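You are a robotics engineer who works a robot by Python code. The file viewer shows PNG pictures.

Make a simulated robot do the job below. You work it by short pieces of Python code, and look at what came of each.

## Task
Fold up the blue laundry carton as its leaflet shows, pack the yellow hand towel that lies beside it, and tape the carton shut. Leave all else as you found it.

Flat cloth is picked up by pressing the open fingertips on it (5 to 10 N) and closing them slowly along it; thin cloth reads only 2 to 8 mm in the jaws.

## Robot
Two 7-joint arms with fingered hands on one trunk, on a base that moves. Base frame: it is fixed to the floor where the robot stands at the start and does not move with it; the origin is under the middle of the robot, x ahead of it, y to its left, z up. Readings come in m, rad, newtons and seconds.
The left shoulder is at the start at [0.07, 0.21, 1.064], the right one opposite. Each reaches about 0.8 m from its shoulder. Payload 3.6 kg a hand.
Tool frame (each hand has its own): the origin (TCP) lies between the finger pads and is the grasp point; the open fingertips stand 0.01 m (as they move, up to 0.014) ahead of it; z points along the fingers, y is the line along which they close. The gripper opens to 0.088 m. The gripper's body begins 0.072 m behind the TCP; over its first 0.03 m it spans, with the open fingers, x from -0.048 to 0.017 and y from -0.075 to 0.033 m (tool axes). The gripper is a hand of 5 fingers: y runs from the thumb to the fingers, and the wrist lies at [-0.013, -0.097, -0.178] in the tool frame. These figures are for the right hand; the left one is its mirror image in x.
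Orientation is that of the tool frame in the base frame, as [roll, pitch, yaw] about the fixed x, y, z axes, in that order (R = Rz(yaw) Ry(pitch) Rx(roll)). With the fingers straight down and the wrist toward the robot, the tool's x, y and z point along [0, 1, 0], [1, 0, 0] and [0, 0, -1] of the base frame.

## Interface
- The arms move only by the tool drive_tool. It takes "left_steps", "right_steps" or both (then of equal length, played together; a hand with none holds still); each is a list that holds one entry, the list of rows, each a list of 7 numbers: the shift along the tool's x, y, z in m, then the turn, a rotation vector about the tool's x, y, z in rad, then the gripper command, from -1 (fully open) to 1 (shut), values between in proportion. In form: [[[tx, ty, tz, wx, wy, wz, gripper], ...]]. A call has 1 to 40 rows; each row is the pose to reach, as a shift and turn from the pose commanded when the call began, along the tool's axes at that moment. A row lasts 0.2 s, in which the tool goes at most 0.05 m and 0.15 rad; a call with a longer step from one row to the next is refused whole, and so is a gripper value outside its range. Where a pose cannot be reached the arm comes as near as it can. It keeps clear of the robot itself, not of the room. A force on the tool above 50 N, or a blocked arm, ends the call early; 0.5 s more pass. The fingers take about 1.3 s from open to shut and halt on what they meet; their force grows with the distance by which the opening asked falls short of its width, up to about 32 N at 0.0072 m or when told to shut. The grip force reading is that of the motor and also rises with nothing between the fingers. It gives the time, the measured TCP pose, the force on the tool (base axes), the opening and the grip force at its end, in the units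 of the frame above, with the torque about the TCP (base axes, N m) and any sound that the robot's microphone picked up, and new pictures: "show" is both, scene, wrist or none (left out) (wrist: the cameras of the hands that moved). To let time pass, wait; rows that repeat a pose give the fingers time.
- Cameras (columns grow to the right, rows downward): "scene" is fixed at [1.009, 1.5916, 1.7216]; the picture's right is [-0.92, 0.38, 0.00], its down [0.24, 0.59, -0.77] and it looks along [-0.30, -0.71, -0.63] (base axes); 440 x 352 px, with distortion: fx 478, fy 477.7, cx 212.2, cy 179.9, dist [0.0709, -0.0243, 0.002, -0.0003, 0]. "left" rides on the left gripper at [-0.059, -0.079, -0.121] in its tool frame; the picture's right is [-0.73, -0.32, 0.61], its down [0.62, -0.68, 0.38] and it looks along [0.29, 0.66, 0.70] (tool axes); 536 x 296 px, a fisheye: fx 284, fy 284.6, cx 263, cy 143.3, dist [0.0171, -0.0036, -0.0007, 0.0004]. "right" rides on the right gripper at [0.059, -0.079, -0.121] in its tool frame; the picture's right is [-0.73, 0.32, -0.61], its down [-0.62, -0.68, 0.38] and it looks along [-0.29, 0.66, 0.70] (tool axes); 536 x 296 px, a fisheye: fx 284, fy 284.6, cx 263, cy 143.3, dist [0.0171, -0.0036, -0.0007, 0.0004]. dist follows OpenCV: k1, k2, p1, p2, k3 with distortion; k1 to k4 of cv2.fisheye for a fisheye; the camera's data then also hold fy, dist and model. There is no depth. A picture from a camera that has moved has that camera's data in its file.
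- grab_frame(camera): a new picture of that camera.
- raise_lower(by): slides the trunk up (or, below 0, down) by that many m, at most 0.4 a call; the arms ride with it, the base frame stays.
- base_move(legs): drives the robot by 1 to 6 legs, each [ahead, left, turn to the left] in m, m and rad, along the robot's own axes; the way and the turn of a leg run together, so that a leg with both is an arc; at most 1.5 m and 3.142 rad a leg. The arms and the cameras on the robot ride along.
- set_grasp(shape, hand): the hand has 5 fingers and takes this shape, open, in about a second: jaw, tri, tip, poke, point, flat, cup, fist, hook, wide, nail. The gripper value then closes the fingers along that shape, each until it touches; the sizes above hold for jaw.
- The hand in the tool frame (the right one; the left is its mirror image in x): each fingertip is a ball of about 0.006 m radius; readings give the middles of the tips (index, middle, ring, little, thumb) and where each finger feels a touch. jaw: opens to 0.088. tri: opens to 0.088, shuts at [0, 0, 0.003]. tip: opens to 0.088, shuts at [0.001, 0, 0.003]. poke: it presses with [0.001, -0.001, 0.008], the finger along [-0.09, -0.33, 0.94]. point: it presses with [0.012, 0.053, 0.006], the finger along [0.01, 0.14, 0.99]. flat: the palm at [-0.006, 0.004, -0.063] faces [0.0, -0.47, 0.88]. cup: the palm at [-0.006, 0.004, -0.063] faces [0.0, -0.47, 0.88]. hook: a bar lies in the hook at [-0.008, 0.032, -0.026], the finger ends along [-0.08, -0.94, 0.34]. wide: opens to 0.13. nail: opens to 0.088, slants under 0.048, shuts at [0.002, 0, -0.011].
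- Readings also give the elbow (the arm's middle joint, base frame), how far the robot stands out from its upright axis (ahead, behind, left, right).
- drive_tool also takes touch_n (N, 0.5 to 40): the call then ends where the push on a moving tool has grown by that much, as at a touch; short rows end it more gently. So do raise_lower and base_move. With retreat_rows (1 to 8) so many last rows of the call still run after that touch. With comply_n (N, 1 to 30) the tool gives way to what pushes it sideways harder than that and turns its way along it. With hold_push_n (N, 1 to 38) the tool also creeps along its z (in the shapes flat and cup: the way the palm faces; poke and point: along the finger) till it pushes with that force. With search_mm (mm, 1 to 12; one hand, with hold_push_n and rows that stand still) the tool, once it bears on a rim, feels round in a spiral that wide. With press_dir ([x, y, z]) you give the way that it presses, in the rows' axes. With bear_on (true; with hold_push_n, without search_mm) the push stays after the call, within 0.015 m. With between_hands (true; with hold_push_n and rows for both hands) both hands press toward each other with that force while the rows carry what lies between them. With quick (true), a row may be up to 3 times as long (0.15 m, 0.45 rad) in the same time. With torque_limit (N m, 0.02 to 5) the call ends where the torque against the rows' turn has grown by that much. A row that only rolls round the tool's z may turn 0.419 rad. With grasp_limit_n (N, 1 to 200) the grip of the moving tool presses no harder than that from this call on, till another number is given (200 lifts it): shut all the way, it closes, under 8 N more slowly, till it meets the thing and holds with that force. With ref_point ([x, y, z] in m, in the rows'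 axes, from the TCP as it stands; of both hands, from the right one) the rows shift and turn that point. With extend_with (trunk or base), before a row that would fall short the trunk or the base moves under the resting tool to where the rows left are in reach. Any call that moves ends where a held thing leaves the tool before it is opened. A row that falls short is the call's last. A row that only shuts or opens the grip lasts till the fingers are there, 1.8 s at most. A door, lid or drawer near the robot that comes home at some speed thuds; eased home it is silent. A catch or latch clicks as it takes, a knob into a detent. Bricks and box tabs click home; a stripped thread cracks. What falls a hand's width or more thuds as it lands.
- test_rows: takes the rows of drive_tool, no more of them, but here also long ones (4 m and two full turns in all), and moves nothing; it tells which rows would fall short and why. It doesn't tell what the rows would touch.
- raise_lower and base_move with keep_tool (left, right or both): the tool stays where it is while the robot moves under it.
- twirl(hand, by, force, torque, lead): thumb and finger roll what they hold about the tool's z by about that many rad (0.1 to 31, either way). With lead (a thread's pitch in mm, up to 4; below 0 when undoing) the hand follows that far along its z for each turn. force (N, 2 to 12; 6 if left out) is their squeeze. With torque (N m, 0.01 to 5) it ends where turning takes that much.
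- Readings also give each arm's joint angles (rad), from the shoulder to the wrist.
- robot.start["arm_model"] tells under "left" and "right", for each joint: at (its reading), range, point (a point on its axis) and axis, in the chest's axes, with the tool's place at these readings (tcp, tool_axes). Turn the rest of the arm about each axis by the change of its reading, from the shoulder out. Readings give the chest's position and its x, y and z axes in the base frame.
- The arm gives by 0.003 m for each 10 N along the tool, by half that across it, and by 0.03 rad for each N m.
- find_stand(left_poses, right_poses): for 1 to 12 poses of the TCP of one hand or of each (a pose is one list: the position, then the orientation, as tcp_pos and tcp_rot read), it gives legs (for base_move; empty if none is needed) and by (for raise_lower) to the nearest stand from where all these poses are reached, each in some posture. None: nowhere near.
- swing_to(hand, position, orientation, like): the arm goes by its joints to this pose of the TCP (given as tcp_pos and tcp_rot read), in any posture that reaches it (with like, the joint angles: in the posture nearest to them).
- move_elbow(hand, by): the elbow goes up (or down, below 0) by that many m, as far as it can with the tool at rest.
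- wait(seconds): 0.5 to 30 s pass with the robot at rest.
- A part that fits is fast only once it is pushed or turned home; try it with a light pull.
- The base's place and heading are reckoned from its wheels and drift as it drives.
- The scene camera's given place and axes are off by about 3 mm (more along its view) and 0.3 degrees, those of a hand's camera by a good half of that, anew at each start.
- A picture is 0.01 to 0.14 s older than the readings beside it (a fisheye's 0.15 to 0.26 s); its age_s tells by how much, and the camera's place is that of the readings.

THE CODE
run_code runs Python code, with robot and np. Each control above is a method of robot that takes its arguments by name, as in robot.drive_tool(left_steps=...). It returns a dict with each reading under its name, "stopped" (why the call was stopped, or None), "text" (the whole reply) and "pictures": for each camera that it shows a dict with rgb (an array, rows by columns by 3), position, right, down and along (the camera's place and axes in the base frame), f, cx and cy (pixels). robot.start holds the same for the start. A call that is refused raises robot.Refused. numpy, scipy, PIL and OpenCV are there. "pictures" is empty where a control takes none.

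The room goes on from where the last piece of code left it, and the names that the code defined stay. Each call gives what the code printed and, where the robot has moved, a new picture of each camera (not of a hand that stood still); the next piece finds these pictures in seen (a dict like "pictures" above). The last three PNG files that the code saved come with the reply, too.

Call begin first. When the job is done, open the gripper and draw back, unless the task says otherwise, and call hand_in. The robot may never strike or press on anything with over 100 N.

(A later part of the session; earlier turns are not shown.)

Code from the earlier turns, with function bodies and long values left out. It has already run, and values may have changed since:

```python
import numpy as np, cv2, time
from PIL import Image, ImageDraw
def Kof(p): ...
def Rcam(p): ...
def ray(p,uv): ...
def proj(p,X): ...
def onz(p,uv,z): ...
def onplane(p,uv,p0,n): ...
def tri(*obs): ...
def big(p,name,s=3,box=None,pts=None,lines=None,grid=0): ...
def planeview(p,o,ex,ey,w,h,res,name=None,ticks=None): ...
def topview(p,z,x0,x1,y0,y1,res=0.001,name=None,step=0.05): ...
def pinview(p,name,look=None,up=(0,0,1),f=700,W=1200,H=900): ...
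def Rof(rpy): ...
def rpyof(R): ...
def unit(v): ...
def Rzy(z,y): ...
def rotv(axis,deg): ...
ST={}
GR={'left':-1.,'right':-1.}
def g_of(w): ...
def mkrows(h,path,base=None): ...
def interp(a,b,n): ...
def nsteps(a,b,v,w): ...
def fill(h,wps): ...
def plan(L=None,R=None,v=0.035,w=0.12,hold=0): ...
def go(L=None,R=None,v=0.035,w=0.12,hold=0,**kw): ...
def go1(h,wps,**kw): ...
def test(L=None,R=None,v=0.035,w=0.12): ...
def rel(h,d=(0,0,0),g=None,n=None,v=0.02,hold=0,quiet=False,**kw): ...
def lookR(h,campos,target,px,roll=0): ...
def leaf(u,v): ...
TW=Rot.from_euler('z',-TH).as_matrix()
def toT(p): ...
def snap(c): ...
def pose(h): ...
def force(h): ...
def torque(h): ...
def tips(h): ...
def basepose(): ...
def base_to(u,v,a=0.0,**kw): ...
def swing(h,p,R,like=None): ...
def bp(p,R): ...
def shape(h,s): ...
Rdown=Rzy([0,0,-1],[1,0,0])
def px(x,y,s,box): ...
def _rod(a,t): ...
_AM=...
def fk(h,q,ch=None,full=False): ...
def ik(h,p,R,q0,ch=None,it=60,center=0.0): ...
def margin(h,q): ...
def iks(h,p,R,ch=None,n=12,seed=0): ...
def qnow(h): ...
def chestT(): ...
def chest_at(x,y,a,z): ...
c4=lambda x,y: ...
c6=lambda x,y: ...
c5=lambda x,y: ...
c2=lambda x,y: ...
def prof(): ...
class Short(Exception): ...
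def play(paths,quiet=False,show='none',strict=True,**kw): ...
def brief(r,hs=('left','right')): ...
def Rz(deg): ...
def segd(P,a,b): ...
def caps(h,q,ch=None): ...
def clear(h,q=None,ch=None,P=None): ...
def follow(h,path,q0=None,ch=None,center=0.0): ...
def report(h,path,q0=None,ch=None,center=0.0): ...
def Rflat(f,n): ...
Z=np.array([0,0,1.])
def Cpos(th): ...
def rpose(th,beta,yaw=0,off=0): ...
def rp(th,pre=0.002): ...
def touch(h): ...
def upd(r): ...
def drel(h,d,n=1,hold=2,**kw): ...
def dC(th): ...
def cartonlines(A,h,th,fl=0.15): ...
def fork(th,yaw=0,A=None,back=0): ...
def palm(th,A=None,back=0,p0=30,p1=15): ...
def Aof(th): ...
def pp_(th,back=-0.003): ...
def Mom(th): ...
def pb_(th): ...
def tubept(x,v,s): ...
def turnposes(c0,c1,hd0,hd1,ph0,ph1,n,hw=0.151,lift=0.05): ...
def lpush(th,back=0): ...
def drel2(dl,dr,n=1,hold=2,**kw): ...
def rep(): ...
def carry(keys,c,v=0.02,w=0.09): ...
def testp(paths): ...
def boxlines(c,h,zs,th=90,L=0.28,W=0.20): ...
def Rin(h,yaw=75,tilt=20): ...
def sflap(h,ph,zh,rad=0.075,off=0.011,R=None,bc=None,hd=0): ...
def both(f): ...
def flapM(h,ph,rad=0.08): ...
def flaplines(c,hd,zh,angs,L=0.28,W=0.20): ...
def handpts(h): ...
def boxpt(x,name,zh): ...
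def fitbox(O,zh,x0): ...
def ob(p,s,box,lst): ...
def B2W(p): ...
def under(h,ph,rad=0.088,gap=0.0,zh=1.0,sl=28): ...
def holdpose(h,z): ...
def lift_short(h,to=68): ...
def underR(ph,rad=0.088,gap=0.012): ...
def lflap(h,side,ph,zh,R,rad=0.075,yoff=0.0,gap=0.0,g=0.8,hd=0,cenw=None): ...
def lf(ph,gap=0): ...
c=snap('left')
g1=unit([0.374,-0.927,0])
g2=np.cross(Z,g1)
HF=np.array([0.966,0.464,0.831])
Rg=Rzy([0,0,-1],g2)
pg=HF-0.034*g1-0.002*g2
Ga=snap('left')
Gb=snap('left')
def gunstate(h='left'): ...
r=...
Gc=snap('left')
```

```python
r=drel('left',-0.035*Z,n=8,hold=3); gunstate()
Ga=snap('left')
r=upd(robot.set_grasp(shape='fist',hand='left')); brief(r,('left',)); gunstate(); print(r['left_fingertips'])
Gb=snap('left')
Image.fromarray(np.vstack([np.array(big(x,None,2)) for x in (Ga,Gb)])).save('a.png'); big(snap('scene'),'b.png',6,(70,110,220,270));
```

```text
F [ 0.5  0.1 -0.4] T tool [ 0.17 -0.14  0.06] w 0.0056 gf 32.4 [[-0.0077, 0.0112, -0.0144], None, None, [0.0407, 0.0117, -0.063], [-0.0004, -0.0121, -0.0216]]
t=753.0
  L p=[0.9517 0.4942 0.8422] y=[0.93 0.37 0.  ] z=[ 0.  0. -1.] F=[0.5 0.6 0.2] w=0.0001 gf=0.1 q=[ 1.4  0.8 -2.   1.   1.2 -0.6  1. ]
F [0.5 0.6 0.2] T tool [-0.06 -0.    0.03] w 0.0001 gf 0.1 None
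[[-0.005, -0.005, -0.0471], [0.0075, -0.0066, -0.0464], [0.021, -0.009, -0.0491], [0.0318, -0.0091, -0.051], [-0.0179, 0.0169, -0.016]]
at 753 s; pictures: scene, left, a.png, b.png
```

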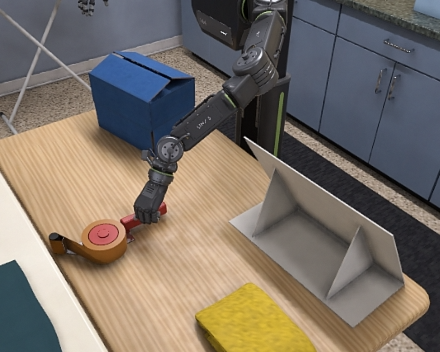

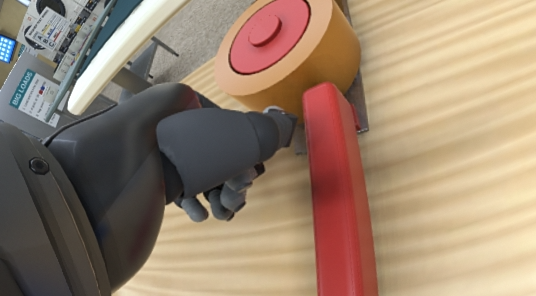

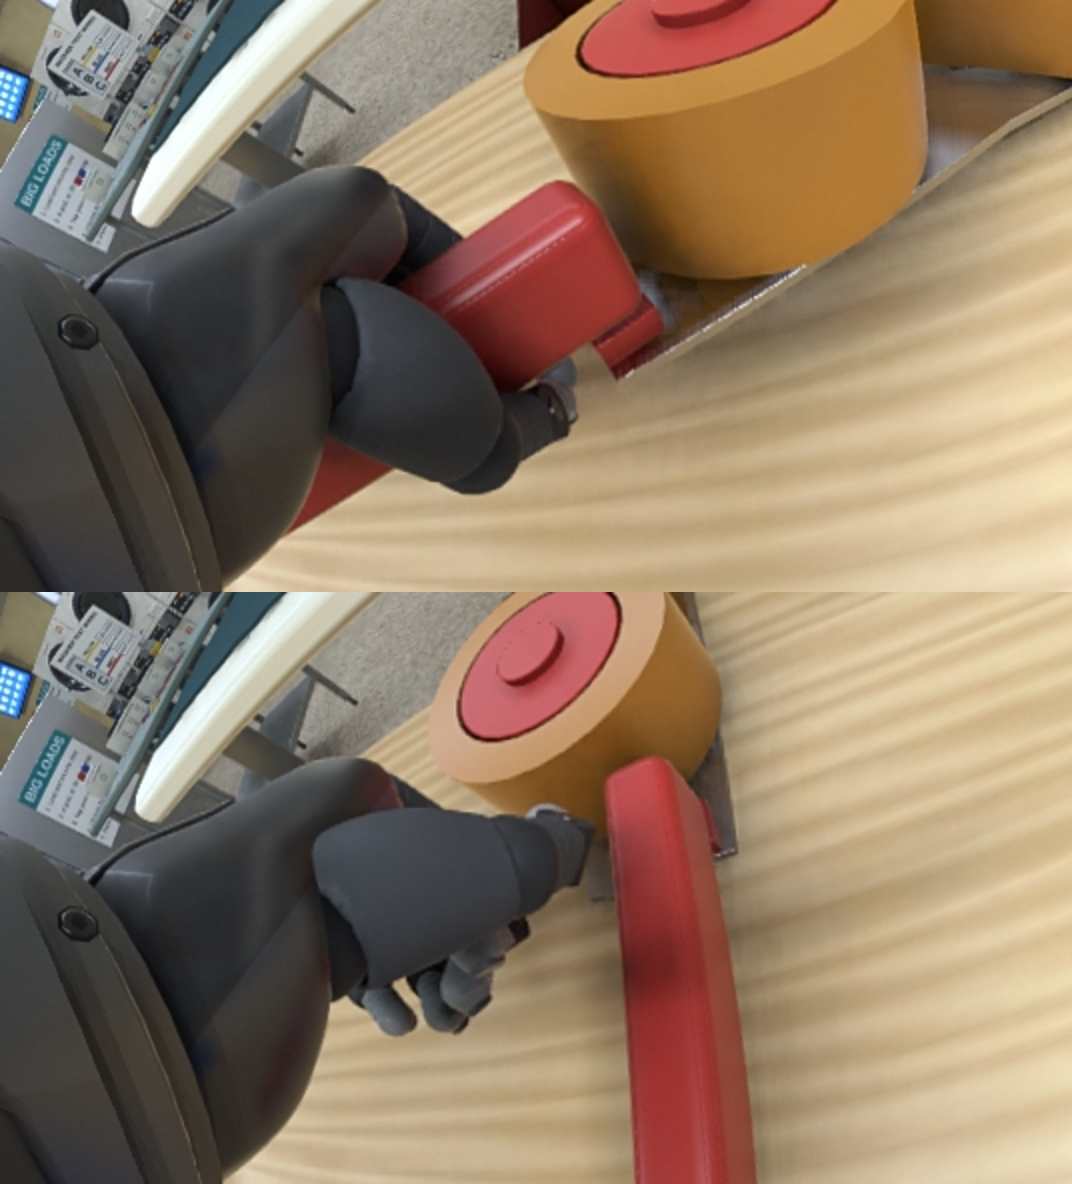

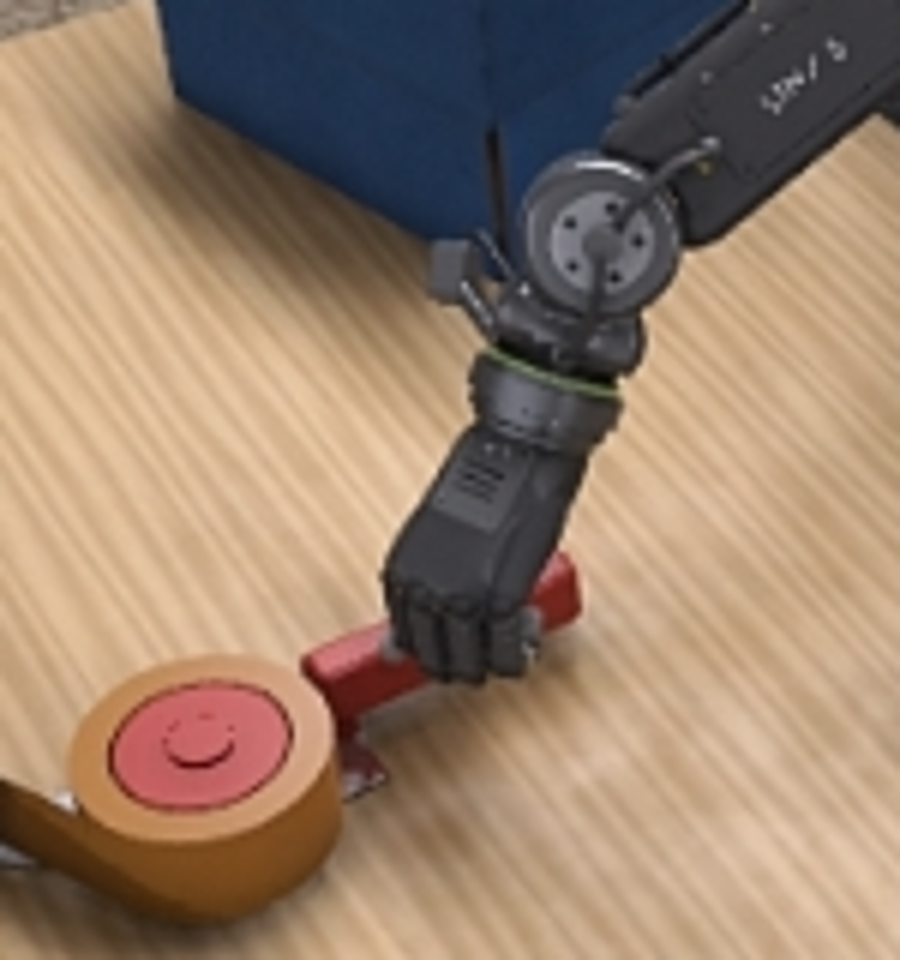

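```python
import glob, os
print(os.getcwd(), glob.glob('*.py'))
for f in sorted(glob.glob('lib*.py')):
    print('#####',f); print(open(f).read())
rep()
```

```text
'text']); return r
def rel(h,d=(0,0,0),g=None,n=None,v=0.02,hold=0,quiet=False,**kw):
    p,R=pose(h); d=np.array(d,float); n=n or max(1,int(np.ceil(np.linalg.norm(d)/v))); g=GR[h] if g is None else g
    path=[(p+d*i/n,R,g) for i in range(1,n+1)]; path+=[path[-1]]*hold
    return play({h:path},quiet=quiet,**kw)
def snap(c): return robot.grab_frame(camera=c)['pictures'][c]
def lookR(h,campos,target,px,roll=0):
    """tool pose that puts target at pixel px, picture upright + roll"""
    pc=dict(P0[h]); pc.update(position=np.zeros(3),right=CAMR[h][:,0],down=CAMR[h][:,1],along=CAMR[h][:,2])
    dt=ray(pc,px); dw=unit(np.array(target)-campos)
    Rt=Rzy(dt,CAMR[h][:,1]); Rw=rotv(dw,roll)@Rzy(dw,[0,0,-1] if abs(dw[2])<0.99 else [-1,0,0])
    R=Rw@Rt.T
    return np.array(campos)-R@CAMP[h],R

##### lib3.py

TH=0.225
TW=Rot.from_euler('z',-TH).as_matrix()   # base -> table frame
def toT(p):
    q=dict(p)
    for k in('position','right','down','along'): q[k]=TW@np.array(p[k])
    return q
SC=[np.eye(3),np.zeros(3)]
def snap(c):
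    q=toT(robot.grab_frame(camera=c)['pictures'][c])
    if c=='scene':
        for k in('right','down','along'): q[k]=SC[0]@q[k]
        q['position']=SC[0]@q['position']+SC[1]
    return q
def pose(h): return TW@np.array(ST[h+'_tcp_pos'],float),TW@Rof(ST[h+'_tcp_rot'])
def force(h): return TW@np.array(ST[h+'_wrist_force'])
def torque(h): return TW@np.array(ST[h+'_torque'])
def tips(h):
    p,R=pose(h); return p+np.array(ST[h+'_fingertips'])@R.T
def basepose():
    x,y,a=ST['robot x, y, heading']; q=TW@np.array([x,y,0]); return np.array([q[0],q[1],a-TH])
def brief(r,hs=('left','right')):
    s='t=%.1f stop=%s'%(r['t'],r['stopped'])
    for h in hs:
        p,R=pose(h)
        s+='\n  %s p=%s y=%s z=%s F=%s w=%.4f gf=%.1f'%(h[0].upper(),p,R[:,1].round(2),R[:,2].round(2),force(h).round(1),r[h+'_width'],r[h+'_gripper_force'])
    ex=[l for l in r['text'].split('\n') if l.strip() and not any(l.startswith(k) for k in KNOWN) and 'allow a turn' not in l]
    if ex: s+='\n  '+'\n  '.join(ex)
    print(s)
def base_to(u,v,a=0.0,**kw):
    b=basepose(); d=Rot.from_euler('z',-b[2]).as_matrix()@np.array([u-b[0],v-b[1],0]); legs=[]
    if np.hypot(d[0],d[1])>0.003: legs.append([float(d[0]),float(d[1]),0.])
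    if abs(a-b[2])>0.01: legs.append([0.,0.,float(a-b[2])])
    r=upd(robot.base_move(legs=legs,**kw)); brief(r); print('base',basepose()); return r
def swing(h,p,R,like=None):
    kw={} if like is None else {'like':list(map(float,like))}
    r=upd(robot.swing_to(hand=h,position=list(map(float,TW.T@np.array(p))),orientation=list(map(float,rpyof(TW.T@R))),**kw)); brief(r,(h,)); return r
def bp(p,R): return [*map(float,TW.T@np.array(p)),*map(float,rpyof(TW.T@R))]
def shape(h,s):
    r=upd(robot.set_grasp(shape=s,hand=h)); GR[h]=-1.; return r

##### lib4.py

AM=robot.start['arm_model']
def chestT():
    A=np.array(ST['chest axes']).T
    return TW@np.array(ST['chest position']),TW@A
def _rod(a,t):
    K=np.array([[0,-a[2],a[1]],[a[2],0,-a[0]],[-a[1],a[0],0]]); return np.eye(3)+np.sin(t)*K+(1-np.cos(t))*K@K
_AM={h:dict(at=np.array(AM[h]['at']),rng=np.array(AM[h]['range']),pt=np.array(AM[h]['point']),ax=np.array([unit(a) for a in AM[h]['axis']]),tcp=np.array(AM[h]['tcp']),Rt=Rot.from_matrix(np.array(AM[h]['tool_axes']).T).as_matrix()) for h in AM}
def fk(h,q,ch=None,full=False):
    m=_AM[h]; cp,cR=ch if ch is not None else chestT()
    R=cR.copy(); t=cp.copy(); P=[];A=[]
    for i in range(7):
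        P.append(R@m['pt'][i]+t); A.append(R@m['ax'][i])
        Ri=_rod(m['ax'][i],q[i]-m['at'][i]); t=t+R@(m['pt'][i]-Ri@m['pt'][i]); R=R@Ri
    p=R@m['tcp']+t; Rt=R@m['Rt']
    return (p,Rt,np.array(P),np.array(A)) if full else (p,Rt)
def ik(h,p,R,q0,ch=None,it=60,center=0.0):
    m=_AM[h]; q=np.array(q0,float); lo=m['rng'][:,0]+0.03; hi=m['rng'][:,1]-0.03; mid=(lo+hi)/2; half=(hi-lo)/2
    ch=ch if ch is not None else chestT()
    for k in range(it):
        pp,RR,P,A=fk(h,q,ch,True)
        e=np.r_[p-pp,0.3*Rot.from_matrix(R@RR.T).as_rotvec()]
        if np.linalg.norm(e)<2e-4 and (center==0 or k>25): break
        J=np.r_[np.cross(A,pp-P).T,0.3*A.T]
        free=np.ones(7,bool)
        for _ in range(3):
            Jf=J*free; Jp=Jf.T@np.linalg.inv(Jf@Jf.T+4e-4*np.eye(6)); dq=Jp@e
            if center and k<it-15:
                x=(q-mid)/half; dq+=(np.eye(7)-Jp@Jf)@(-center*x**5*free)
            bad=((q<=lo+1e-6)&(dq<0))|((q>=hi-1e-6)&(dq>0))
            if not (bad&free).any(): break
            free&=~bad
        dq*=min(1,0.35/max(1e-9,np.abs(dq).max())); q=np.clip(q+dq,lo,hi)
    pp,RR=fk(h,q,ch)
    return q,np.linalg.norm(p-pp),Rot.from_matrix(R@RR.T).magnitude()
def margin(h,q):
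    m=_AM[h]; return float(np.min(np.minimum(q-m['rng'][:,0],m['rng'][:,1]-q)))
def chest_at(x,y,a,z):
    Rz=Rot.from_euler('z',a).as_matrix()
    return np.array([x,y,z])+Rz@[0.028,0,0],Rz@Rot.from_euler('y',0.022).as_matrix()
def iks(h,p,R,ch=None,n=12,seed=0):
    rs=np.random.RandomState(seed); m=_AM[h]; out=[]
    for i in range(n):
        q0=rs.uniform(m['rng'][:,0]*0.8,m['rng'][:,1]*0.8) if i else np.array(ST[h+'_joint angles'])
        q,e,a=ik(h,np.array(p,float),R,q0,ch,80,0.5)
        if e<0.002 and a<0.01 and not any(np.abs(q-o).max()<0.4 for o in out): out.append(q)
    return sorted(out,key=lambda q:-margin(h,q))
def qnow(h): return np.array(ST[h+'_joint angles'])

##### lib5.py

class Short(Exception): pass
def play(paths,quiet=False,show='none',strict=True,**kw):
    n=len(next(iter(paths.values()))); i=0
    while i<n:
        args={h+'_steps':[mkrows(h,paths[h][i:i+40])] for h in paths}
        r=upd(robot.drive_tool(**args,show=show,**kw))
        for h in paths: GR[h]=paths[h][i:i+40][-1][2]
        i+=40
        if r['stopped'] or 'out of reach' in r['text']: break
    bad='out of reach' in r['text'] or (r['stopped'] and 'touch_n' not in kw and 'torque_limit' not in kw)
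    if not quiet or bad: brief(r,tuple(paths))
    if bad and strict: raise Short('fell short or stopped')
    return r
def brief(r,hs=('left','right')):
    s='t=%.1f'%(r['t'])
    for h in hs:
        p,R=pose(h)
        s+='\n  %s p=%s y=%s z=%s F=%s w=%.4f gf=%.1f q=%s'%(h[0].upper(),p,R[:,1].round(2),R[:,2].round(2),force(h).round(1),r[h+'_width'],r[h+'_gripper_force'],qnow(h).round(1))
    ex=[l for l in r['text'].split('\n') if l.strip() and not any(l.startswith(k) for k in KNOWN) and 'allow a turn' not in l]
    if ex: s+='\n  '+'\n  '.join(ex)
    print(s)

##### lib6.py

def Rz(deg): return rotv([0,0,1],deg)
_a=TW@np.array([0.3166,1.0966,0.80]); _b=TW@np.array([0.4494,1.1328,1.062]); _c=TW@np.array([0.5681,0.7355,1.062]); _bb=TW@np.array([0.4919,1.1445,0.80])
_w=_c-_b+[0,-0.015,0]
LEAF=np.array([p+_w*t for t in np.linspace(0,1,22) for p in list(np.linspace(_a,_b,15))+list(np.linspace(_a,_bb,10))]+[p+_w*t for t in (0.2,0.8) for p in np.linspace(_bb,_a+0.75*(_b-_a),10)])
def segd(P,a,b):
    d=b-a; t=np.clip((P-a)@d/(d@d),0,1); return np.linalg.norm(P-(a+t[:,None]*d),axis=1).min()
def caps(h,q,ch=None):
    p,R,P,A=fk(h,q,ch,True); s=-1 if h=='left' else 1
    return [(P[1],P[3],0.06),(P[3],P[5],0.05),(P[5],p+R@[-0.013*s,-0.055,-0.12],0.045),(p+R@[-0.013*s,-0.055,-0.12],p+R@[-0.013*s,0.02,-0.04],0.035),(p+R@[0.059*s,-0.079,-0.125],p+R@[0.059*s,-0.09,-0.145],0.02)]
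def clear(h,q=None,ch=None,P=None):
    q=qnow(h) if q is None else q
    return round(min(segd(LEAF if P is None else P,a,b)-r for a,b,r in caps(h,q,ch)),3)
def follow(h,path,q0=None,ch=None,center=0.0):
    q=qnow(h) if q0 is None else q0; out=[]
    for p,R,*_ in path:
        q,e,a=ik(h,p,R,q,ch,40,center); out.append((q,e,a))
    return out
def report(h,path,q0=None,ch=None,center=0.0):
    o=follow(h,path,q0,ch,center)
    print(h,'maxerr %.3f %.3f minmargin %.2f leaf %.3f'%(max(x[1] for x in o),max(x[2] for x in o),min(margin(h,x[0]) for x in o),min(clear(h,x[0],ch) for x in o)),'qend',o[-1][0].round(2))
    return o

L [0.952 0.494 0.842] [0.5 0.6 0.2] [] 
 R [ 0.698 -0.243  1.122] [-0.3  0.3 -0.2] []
at 753 s; pictures: none, as the robot has not moved
```

```python
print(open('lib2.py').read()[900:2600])
print(list(ST.keys()))
print(clear('left'), GR)
rel('left',(0,0,0.10),v=0.02)
print(clear('left'))
pl=snap('left'); ps=snap('scene')
big(pl,'a.png',2,grid=50); big(ps,'b.png',3,grid=50)
```

```text
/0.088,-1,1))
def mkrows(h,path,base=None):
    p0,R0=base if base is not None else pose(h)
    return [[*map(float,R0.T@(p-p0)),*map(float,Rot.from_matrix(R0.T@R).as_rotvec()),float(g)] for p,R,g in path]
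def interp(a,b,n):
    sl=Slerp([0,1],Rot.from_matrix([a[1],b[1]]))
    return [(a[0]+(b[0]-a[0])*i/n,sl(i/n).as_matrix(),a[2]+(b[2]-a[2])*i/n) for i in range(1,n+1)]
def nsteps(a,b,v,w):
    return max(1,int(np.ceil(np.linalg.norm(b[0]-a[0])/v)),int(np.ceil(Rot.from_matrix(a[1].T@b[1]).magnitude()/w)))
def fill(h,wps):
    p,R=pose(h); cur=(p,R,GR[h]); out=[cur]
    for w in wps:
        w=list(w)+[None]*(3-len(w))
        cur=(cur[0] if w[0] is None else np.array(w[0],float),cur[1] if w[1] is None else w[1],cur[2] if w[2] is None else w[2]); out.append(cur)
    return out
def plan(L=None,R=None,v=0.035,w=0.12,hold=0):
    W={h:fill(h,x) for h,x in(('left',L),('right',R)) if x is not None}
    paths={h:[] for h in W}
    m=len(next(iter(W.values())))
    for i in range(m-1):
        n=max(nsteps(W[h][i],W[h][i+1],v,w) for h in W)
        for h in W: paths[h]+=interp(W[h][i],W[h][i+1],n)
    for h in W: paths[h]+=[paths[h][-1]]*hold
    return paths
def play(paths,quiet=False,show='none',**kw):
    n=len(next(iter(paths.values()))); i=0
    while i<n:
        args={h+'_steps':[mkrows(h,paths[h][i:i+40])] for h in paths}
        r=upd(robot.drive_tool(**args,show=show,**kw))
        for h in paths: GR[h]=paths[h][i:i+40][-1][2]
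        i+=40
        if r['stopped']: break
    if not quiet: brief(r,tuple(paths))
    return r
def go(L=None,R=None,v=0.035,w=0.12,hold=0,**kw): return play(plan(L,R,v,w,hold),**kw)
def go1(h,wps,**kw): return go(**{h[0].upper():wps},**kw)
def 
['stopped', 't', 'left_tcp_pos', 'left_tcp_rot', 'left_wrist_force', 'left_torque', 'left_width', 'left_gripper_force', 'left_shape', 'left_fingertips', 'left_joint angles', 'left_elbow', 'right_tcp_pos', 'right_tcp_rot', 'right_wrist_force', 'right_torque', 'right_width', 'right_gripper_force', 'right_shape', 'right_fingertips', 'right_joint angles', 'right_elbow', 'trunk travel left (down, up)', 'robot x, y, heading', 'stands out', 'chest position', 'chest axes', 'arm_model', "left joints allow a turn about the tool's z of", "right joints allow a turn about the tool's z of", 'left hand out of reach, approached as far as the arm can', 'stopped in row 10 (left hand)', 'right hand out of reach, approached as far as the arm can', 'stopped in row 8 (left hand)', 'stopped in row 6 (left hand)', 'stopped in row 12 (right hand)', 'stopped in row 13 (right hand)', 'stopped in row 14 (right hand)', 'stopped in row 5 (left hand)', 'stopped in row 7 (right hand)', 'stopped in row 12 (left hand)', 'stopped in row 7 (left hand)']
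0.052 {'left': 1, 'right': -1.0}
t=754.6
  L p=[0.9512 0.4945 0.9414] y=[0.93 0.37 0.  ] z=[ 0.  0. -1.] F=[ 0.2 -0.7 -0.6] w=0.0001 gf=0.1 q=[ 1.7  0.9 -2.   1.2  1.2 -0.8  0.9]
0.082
at 755 s; pictures: scene, left, a.png, b.png
```

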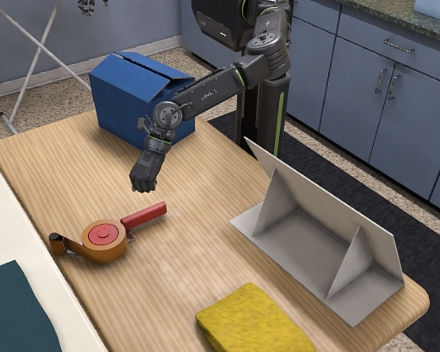

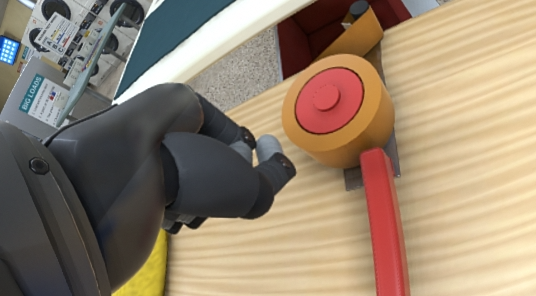

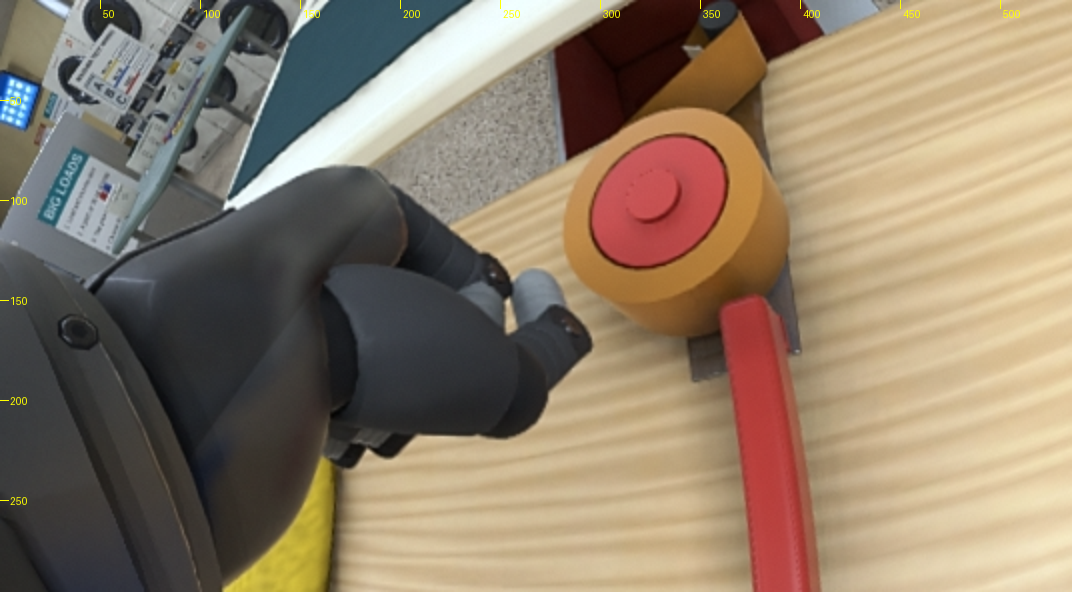

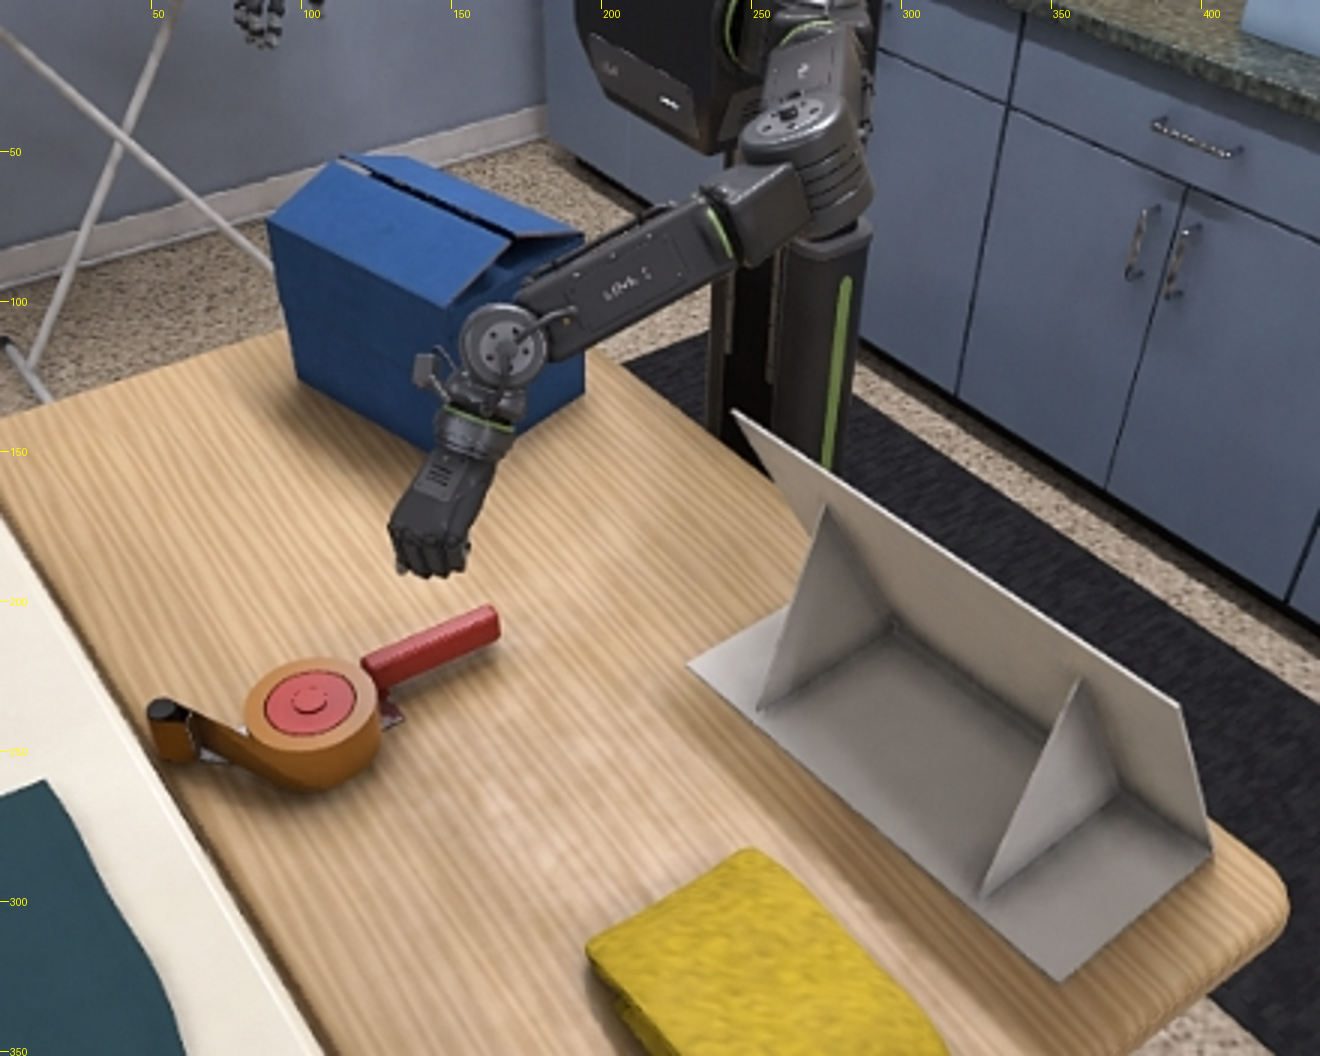

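```python
print('hub',tri((pl,px(653,194,2,(0,0))),(ps,px(309,697,3,(0,0)))))
print('roller',tri((pl,px(720,15,2,(0,0))),(ps,px(166,710,3,(0,0)))))
print('HF top',tri((pl,px(745,305,2,(0,0))),(ps,px(366,660,3,(0,0)))))
print('tail',onz(ps,px(487,610,3,(0,0)),0.846), onz(pl,px(770,580,2,(0,0)),0.846))
for uv in[(450,220),(600,140),(800,48),(880,10)]: print('edge',onz(pl,px(*uv,2,(0,0)),0.80))
topview(pl,0.846,0.85,1.22,0.30,0.62,0.0005,'a.png')
topview(ps,0.846,0.85,1.22,0.30,0.62,0.0005,'b.png')
```

```text
hub (array([1.0727, 0.4847, 0.8544]), [0.9, 0.3])
roller (array([1.1751, 0.4214, 0.8502]), [2.1, 1.0])
HF top (array([1.0079, 0.4578, 0.8397]), [1.2, 0.4])
tail [0.8919 0.4684 0.846 ] [0.8942 0.466  0.846 ]
edge [1.1825 0.6791 0.8   ]
edge [1.1822 0.5347 0.8   ]
edge [1.1775 0.3841 0.8   ]
edge [1.1794 0.3245 0.8   ]
at 755 s; pictures: a.png, b.png
```

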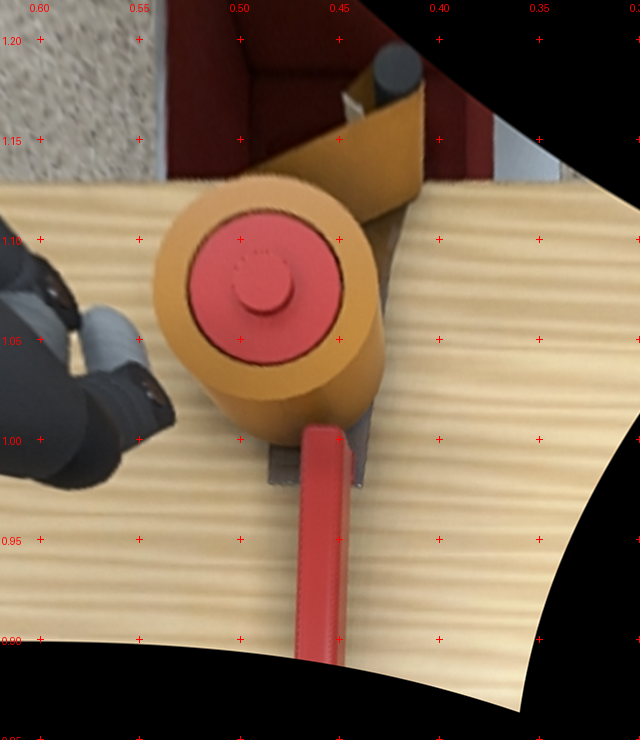

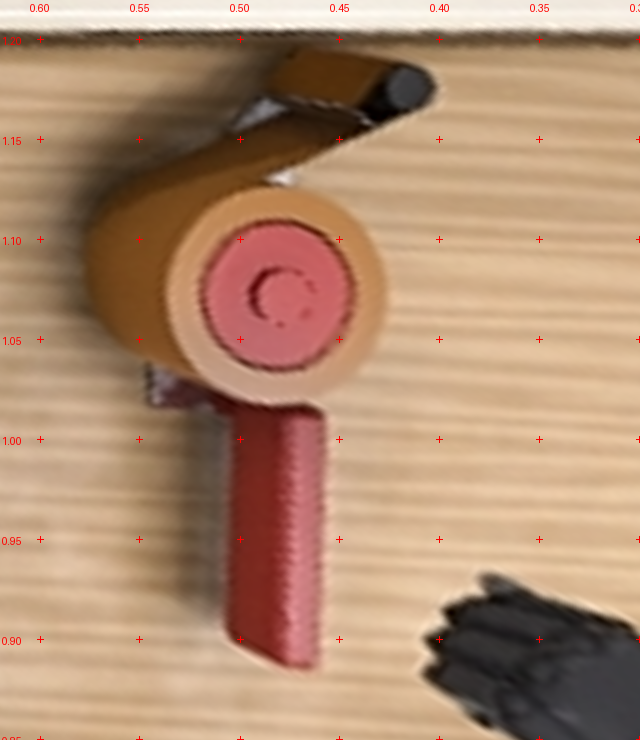

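```python
print(ST['stands out'], ST['trunk travel left (down, up)'], chestT()[0], _AM['left']['rng'].T)
shape('left','jaw')
for tilt in (0,20,35,50):
  for yaw in (88,):
    Rg=Rzy([np.sin(np.radians(tilt)),0,-np.cos(np.radians(tilt))],[np.cos(np.radians(yaw)),np.sin(np.radians(yaw)),0])
    for p in ([0.92,0.464,0.835],[0.76,0.42,0.835]):
        s=iks('left',p,Rg,n=6)
        print(tilt,yaw,p,[(q.round(1).tolist(),round(margin('left',q),2),clear('left',q)) for q in s[:2]])
```

```text
[0.684, 0.267, 0.512, 0.584] [-0.736, 0.204] [0.3287 0.0668 1.2016] [[-1.1519 -0.4014 -2.5656  0.0349 -2.8623 -1.4137 -3.002 ]
 [ 2.9671  2.5656  2.5656  2.5133  2.8623  1.4137  3.002 ]]
0 88 [0.92, 0.464, 0.835] [([1.0, -0.2, 1.1, 0.9, -1.6, -1.1, 1.1], 0.18, np.float64(0.153)), ([1.4, 0.5, -2.1, 0.9, -1.9, 1.3, -1.1], 0.11, np.float64(0.132))]
0 88 [0.76, 0.42, 0.835] [([1.7, 0.8, -2.4, 1.8, 1.1, -1.4, 2.7], 0.03, np.float64(0.12))]
20 88 [0.92, 0.464, 0.835] [([0.6, -0.1, 0.5, 1.3, -0.9, -1.2, 1.2], 0.24, np.float64(0.141)), ([0.7, -0.2, 0.7, 1.3, 2.1, 1.1, -2.0], 0.17, np.float64(0.141))]
20 88 [0.76, 0.42, 0.835] [([0.1, -0.3, 0.4, 2.0, 2.4, 1.4, -2.0], 0.06, np.float64(0.117)), ([0.1, -0.3, 0.4, 2.0, -0.7, -1.4, 1.1], 0.04, np.float64(0.117))]
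35 88 [0.92, 0.464, 0.835] [([0.4, 0.0, 0.3, 1.4, -0.6, -1.1, 1.5], 0.32, np.float64(0.132)), ([0.5, -0.1, 0.5, 1.4, 2.4, 1.0, -1.8], 0.27, np.float64(0.132))]
35 88 [0.76, 0.42, 0.835] [([-0.1, -0.1, 0.3, 2.1, 2.6, 1.2, -1.7], 0.2, np.float64(0.113)), ([-0.1, -0.1, 0.2, 2.1, -0.6, -1.2, 1.5], 0.19, np.float64(0.113))]
50 88 [0.92, 0.464, 0.835] [([0.3, 0.2, 0.1, 1.5, -0.6, -0.9, 1.9], 0.48, np.float64(0.125)), ([0.3, 0.0, 0.3, 1.5, 2.5, 0.8, -1.4], 0.36, np.float64(0.125))]
50 88 [0.76, 0.42, 0.835] [([-0.3, 0.0, 0.2, 2.1, -0.6, -1.0, 1.9], 0.41, np.float64(0.11)), ([-0.3, 0.1, 0.1, 2.1, 2.5, 1.0, -1.2], 0.33, np.float64(0.11))]
at 756 s; pictures: scene, left
```

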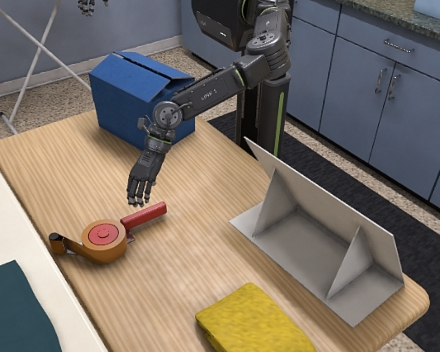

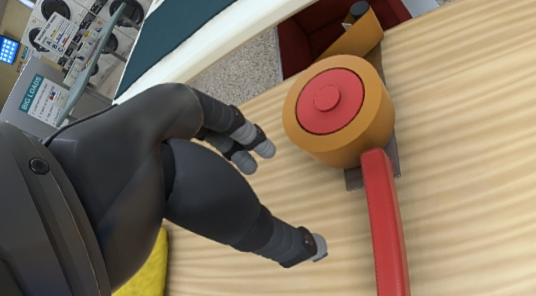

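```python
def boxcloud(c,hd,z0,z1,L=0.28,W=0.2,d=0.02):
    P=[]
    for x in np.arange(-W/2,W/2+1e-6,d):
        for y in np.arange(-L/2,L/2+1e-6,d):
            edge=abs(abs(x)-W/2)<1e-6 or abs(abs(y)-L/2)<1e-6
            for z in (np.linspace(z0,z1,8) if edge else [z1]): P.append([x,y,z])
    return np.array(P)@Rz(hd).T+[c[0],c[1],0]
BOXP=boxcloud((0.711,0.054),13.5,0.8,1.03)
def rep2(h,path,q0=None,ch=None,center=0.3):
    o=follow(h,path,q0,ch,center)
    print(h,'err %.3f %.3f marg %.2f leaf %.3f box %.3f'%(max(x[1] for x in o),max(x[2] for x in o),min(margin(h,x[0]) for x in o),min(clear(h,x[0],ch) for x in o),min(clear(h,x[0],ch,BOXP) for x in o)),'qend',o[-1][0].round(2)); return o
Rg=Rzy([np.sin(np.radians(35)),0,-np.cos(np.radians(35))],[0.04,1,0])
W=[([0.93,0.463,0.93],Rg,-0.3),([0.93,0.463,0.835],Rg,-0.3),([0.77,0.44,0.835],Rg,-0.3)]
pa=plan(L=W); rep2('left',pa['left']); test(L=W)
```

```text
left err 0.000 0.000 marg 0.03 leaf 0.062 box 0.081 qend [-0.06 -0.07  0.28  2.03 -0.54 -1.21  1.44]
19 rows: left hand would fall short: row 19 (row 19: joint 6, 7 at its end (1 is at the shoulder); short by 0.033 m and 0.017 rad; another posture of the arm reaches the last pose; with extend_with the robot looks for a place from which the rows are in reach)
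left fingertips at the last pose, as now bent (base frame): [[0.649, 0.65, 0.837], [0.638, 0.649, 0.828], [0.625, 0.644, 0.823], [0.606, 0.639, 0.829], [0.663, 0.552, 0.834]]
at 756 s; pictures: scene, left
```

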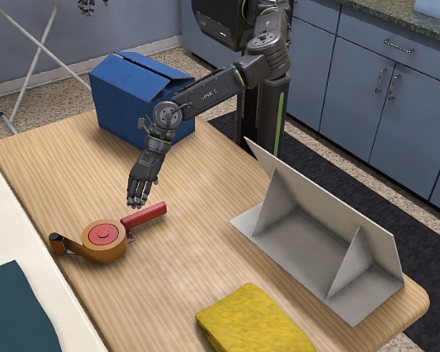

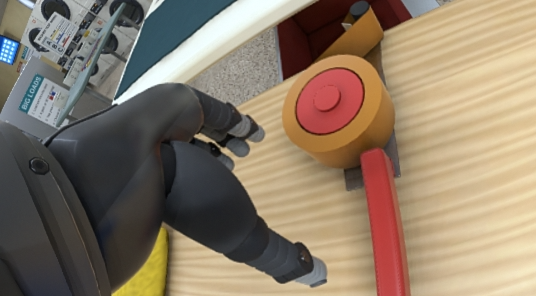

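```python
go(L=W[:1]); print(clear('left'),clear('left',P=BOXP), TW@np.array(ST['left_elbow']))
pl=snap('left'); big(pl,'a.png',2,lines=[([0.886,0.465,0.846],[1.014,0.460,0.846])])
```

```text
t=758.6
  L p=[0.9303 0.4632 0.9299] y=[0.02 1.   0.02] z=[ 0.57  0.   -0.82] F=[ 0.2  0.3 -0.3] w=0.0580 gf=0.1 q=[ 1.6  0.9 -2.   1.5  0.7 -1.3  2.7]
0.103 0.115 [0.5801 0.4988 1.1852]
at 759 s; pictures: scene, left, a.png
```

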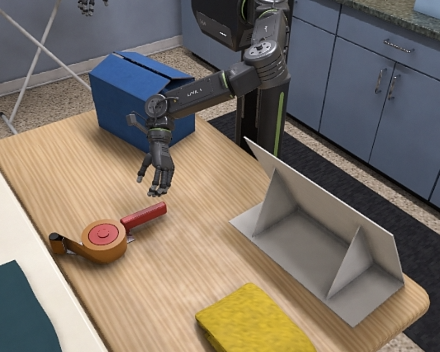

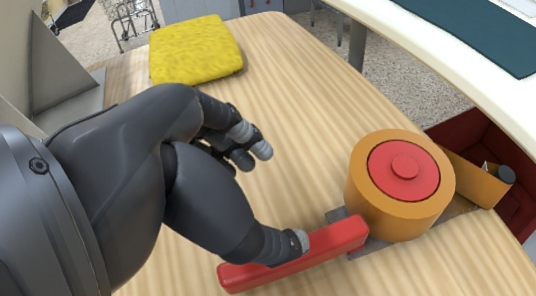

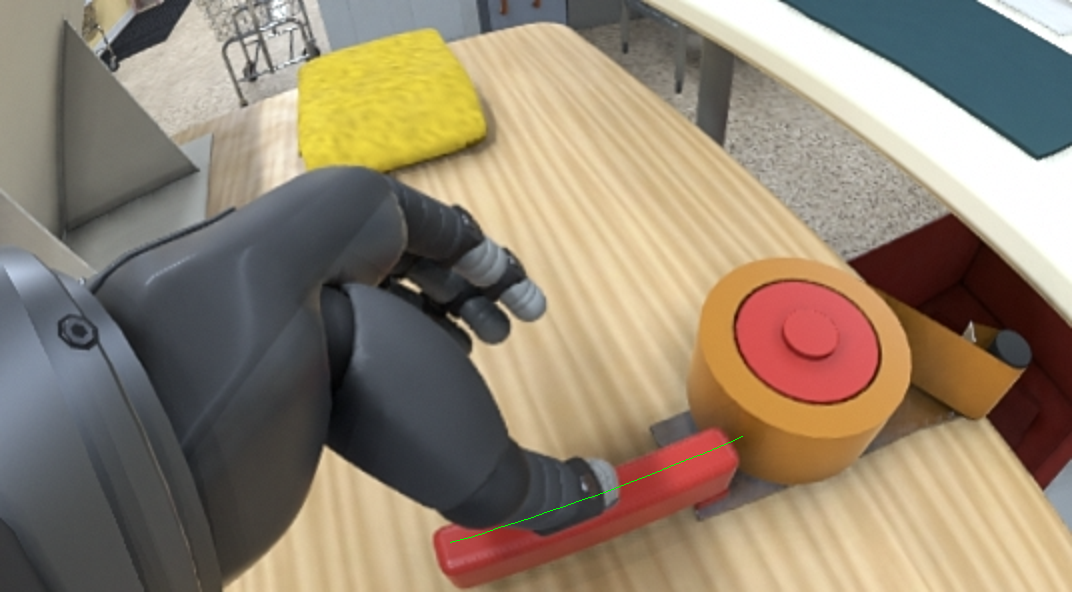

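```python
pl0=pl
go(L=[([0.93,0.463,0.836],Rg,-0.3)],v=0.02,touch_n=6)
rel('left',g=1,hold=2,grasp_limit_n=20); print(touch('left'))
go(L=[([0.83,0.455,0.836],Rg,1)],v=0.012)
print(clear('left'),clear('left',P=BOXP))
```

```text
t=763.1
  L p=[0.9303 0.4643 0.8373] y=[0.02 1.   0.02] z=[ 0.58  0.   -0.82] F=[ 0.1 -0.  -0.1] w=0.0592 gf=0.1 q=[ 1.3  0.8 -2.   1.3  0.5 -1.2  2.8]
t=765.7
  L p=[0.9301 0.4646 0.8368] y=[0.03 1.   0.02] z=[ 0.57  0.   -0.82] F=[-0.6 -0.1 -0.9] w=0.0113 gf=19.8 q=[ 1.3  0.8 -2.   1.3  0.5 -1.2  2.8]
  left_mean force: [0.01, -0.28, 0.04]
  left_touch: [[-0.0072, 0.0075, 0.0035], [0.0081, 0.0072, 0.0027], [0.0232, 0.006, -0.0007], [0.0345, 0.0066, -0.0099], [-0.001, -0.0161, 0.0035]]
  right_mean force: [-0.14, -0.04, -0.05]
[[0.938, 0.472, 0.838], [0.925, 0.472, 0.83], [0.911, 0.471, 0.824], [0.896, 0.472, 0.825], [0.933, 0.448, 0.834]]
t=768.1
  L p=[0.8303 0.4553 0.8363] y=[0.02 1.   0.02] z=[ 0.58  0.   -0.82] F=[1.2 0.4 1.5] w=0.0103 gf=20.2 q=[ 1.3  1.  -2.   1.8  0.4 -1.4  3. ]
  left_touch: [[-0.0069, 0.0074, 0.0041], [0.0106, 0.0069, 0.0039], [0.0229, 0.0061, -0.0003], [0.0333, 0.0064, -0.0098], [-0.0015, -0.015, 0.0028]]
0.089 0.106
at 768 s; pictures: scene, left
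```

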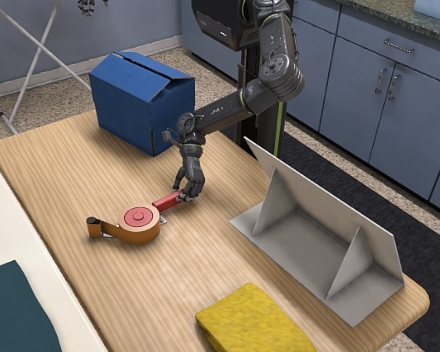

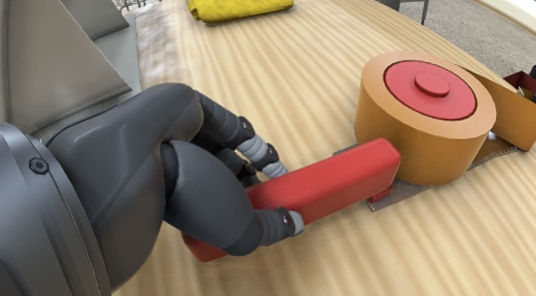

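```python
b=basepose(); base_to(b[0]-0.07,b[1],b[2])
rel('left',g=-0.4,hold=1,grasp_limit_n=200)
p,R=pose('left'); go(L=[(p+[0.02,0,0.11],None,None)],v=0.025)
pl=snap('left'); ps=snap('scene'); big(pl,'a.png',2); topview(pl,0.856,0.72,1.08,0.30,0.62,0.0005,'b.png')
```

```text
t=770.1
  L p=[0.7572 0.4538 0.8373] y=[0.03 1.   0.02] z=[ 0.58  0.   -0.82] F=[ 0.8 -1.   4.3] w=0.0103 gf=20.0 q=[ 1.3  1.  -2.   1.8  0.4 -1.4  3. ]
  R p=[ 0.6244 -0.2445  1.1219] y=[ 0.87  0.5  -0.  ] z=[-0. -0. -1.] F=[ 0.3 -0.1 -0.1] w=0.0820 gf=0.0 q=[ 2.   1.6 -1.6  2.3  1.7 -1.2  0.2]
  left_touch: [[-0.0055, 0.0081, 0.004], [0.009, 0.007, 0.0036], [0.0229, 0.0066, -0.0001], [0.0353, 0.0039, -0.0104], [0.0008, -0.0153, 0.0027]]
base [0.2324 0.0624 0.    ]
t=772.7
  L p=[0.7572 0.4538 0.8377] y=[0.03 1.   0.02] z=[ 0.58  0.   -0.82] F=[-1.   0.3 -0.5] w=0.0617 gf=0.0 q=[ 1.3  1.  -2.   1.8  0.4 -1.4  3. ]
  left_mean force: [0.05, -0.02, -0.12]
  right_mean force: [0.13, -0.09, 0.1]
t=774.3
  L p=[0.7771 0.4525 0.9464] y=[0.03 1.   0.02] z=[ 0.58  0.   -0.82] F=[-0.2 -0.1  0.2] w=0.0617 gf=0.1 q=[ 1.8  1.1 -2.2  1.9  0.6 -1.4  2.9]
at 774 s; pictures: scene, right, left, a.png, b.png
```

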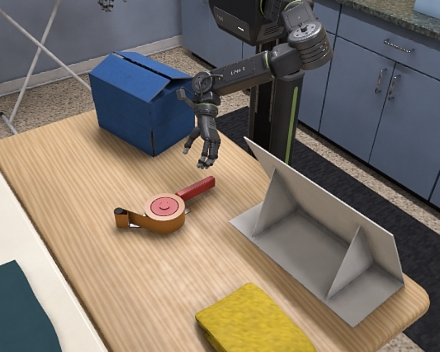

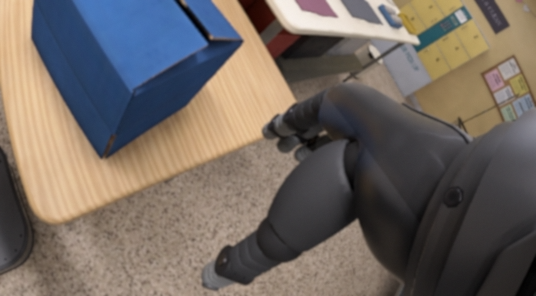

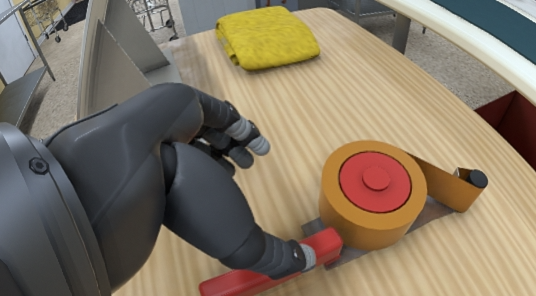

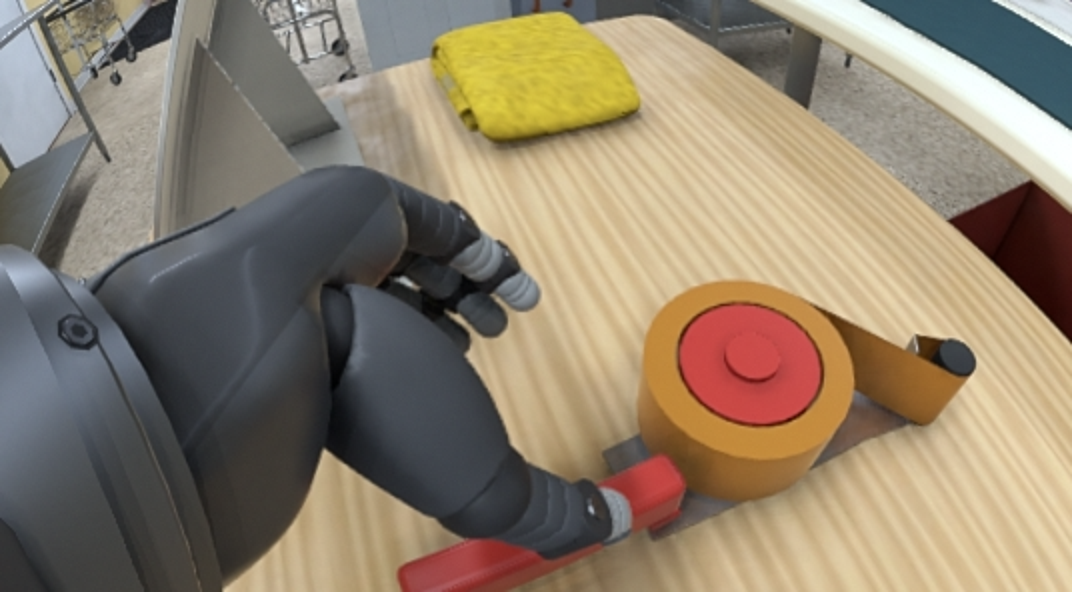

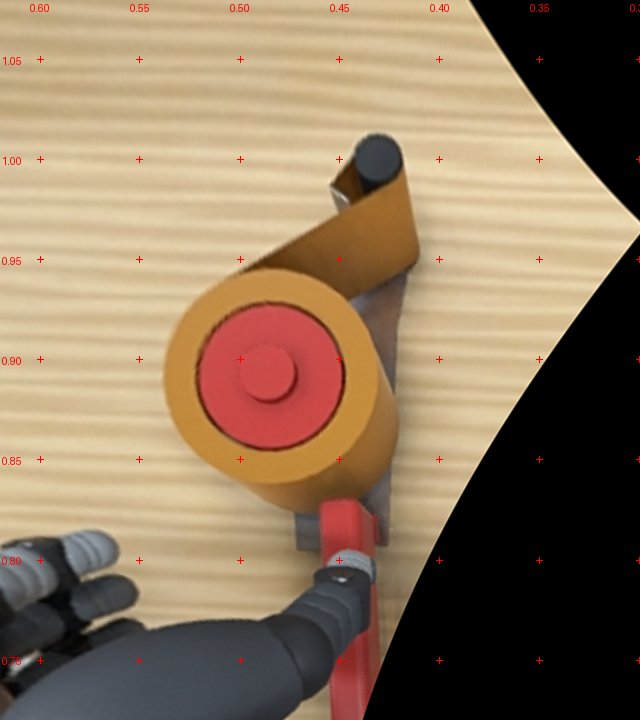

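```python
def Rd(hd): return Rzy([0,0,-1],[np.cos(np.radians(hd)),np.sin(np.radians(hd)),0])
go(L=[([0.80,0.46,0.97],Rd(45),None)])
shape('left','wide'); print(np.array(ST['left_fingertips']))
base_to(0.29,0.062,0)
HUB=np.array([0.891,0.484])
W=[([*HUB,0.92],Rd(62),-1),([*HUB,0.82],Rd(62),-1),([0.90,0.42,0.83],Rd(-28),-1)]
pa=plan(L=W); rep2('left',pa['left']); test(L=W)
```

```text
t=776.7
  L p=[0.8022 0.461  0.9709] y=[0.71 0.71 0.  ] z=[ 0.  0. -1.] F=[-0.1 -0.5 -0.3] w=0.0617 gf=0.2 q=[ 1.9  1.  -2.2  1.7  1.  -1.2  1.6]
[[-0.0044  0.0703 -0.0119]
 [ 0.0103  0.0689 -0.0094]
 [ 0.023   0.0707 -0.0134]
 [ 0.0388  0.0616 -0.0283]
 [ 0.0006 -0.0703 -0.0112]]
t=779.1
  L p=[0.8623 0.4622 0.9693] y=[ 0.71  0.71 -0.  ] z=[-0.  0. -1.] F=[-0.9 -1.   0.1] w=0.1292 gf=0.0 q=[ 1.9  1.  -2.2  1.7  1.  -1.2  1.6]
  R p=[ 0.6873 -0.243   1.1207] y=[ 0.87  0.5  -0.  ] z=[-0. -0. -1.] F=[-0.2 -0.1 -0.8] w=0.0820 gf=0.0 q=[ 2.   1.6 -1.7  2.3  1.7 -1.2  0.2]
base [0.2889 0.0664 0.002 ]
left err 0.000 0.000 marg 0.11 leaf 0.039 box 0.144 qend [ 0.85  0.89 -0.99  1.16  1.45 -0.78 -0.45]
20 rows: every row is in reach
left fingertips at the last pose, as now bent (base frame): [[0.849, 0.587, 0.843], [0.853, 0.601, 0.842], [0.857, 0.613, 0.845], [0.855, 0.629, 0.863], [0.714, 0.628, 0.844]]
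at 779 s; pictures: scene, right, left
```

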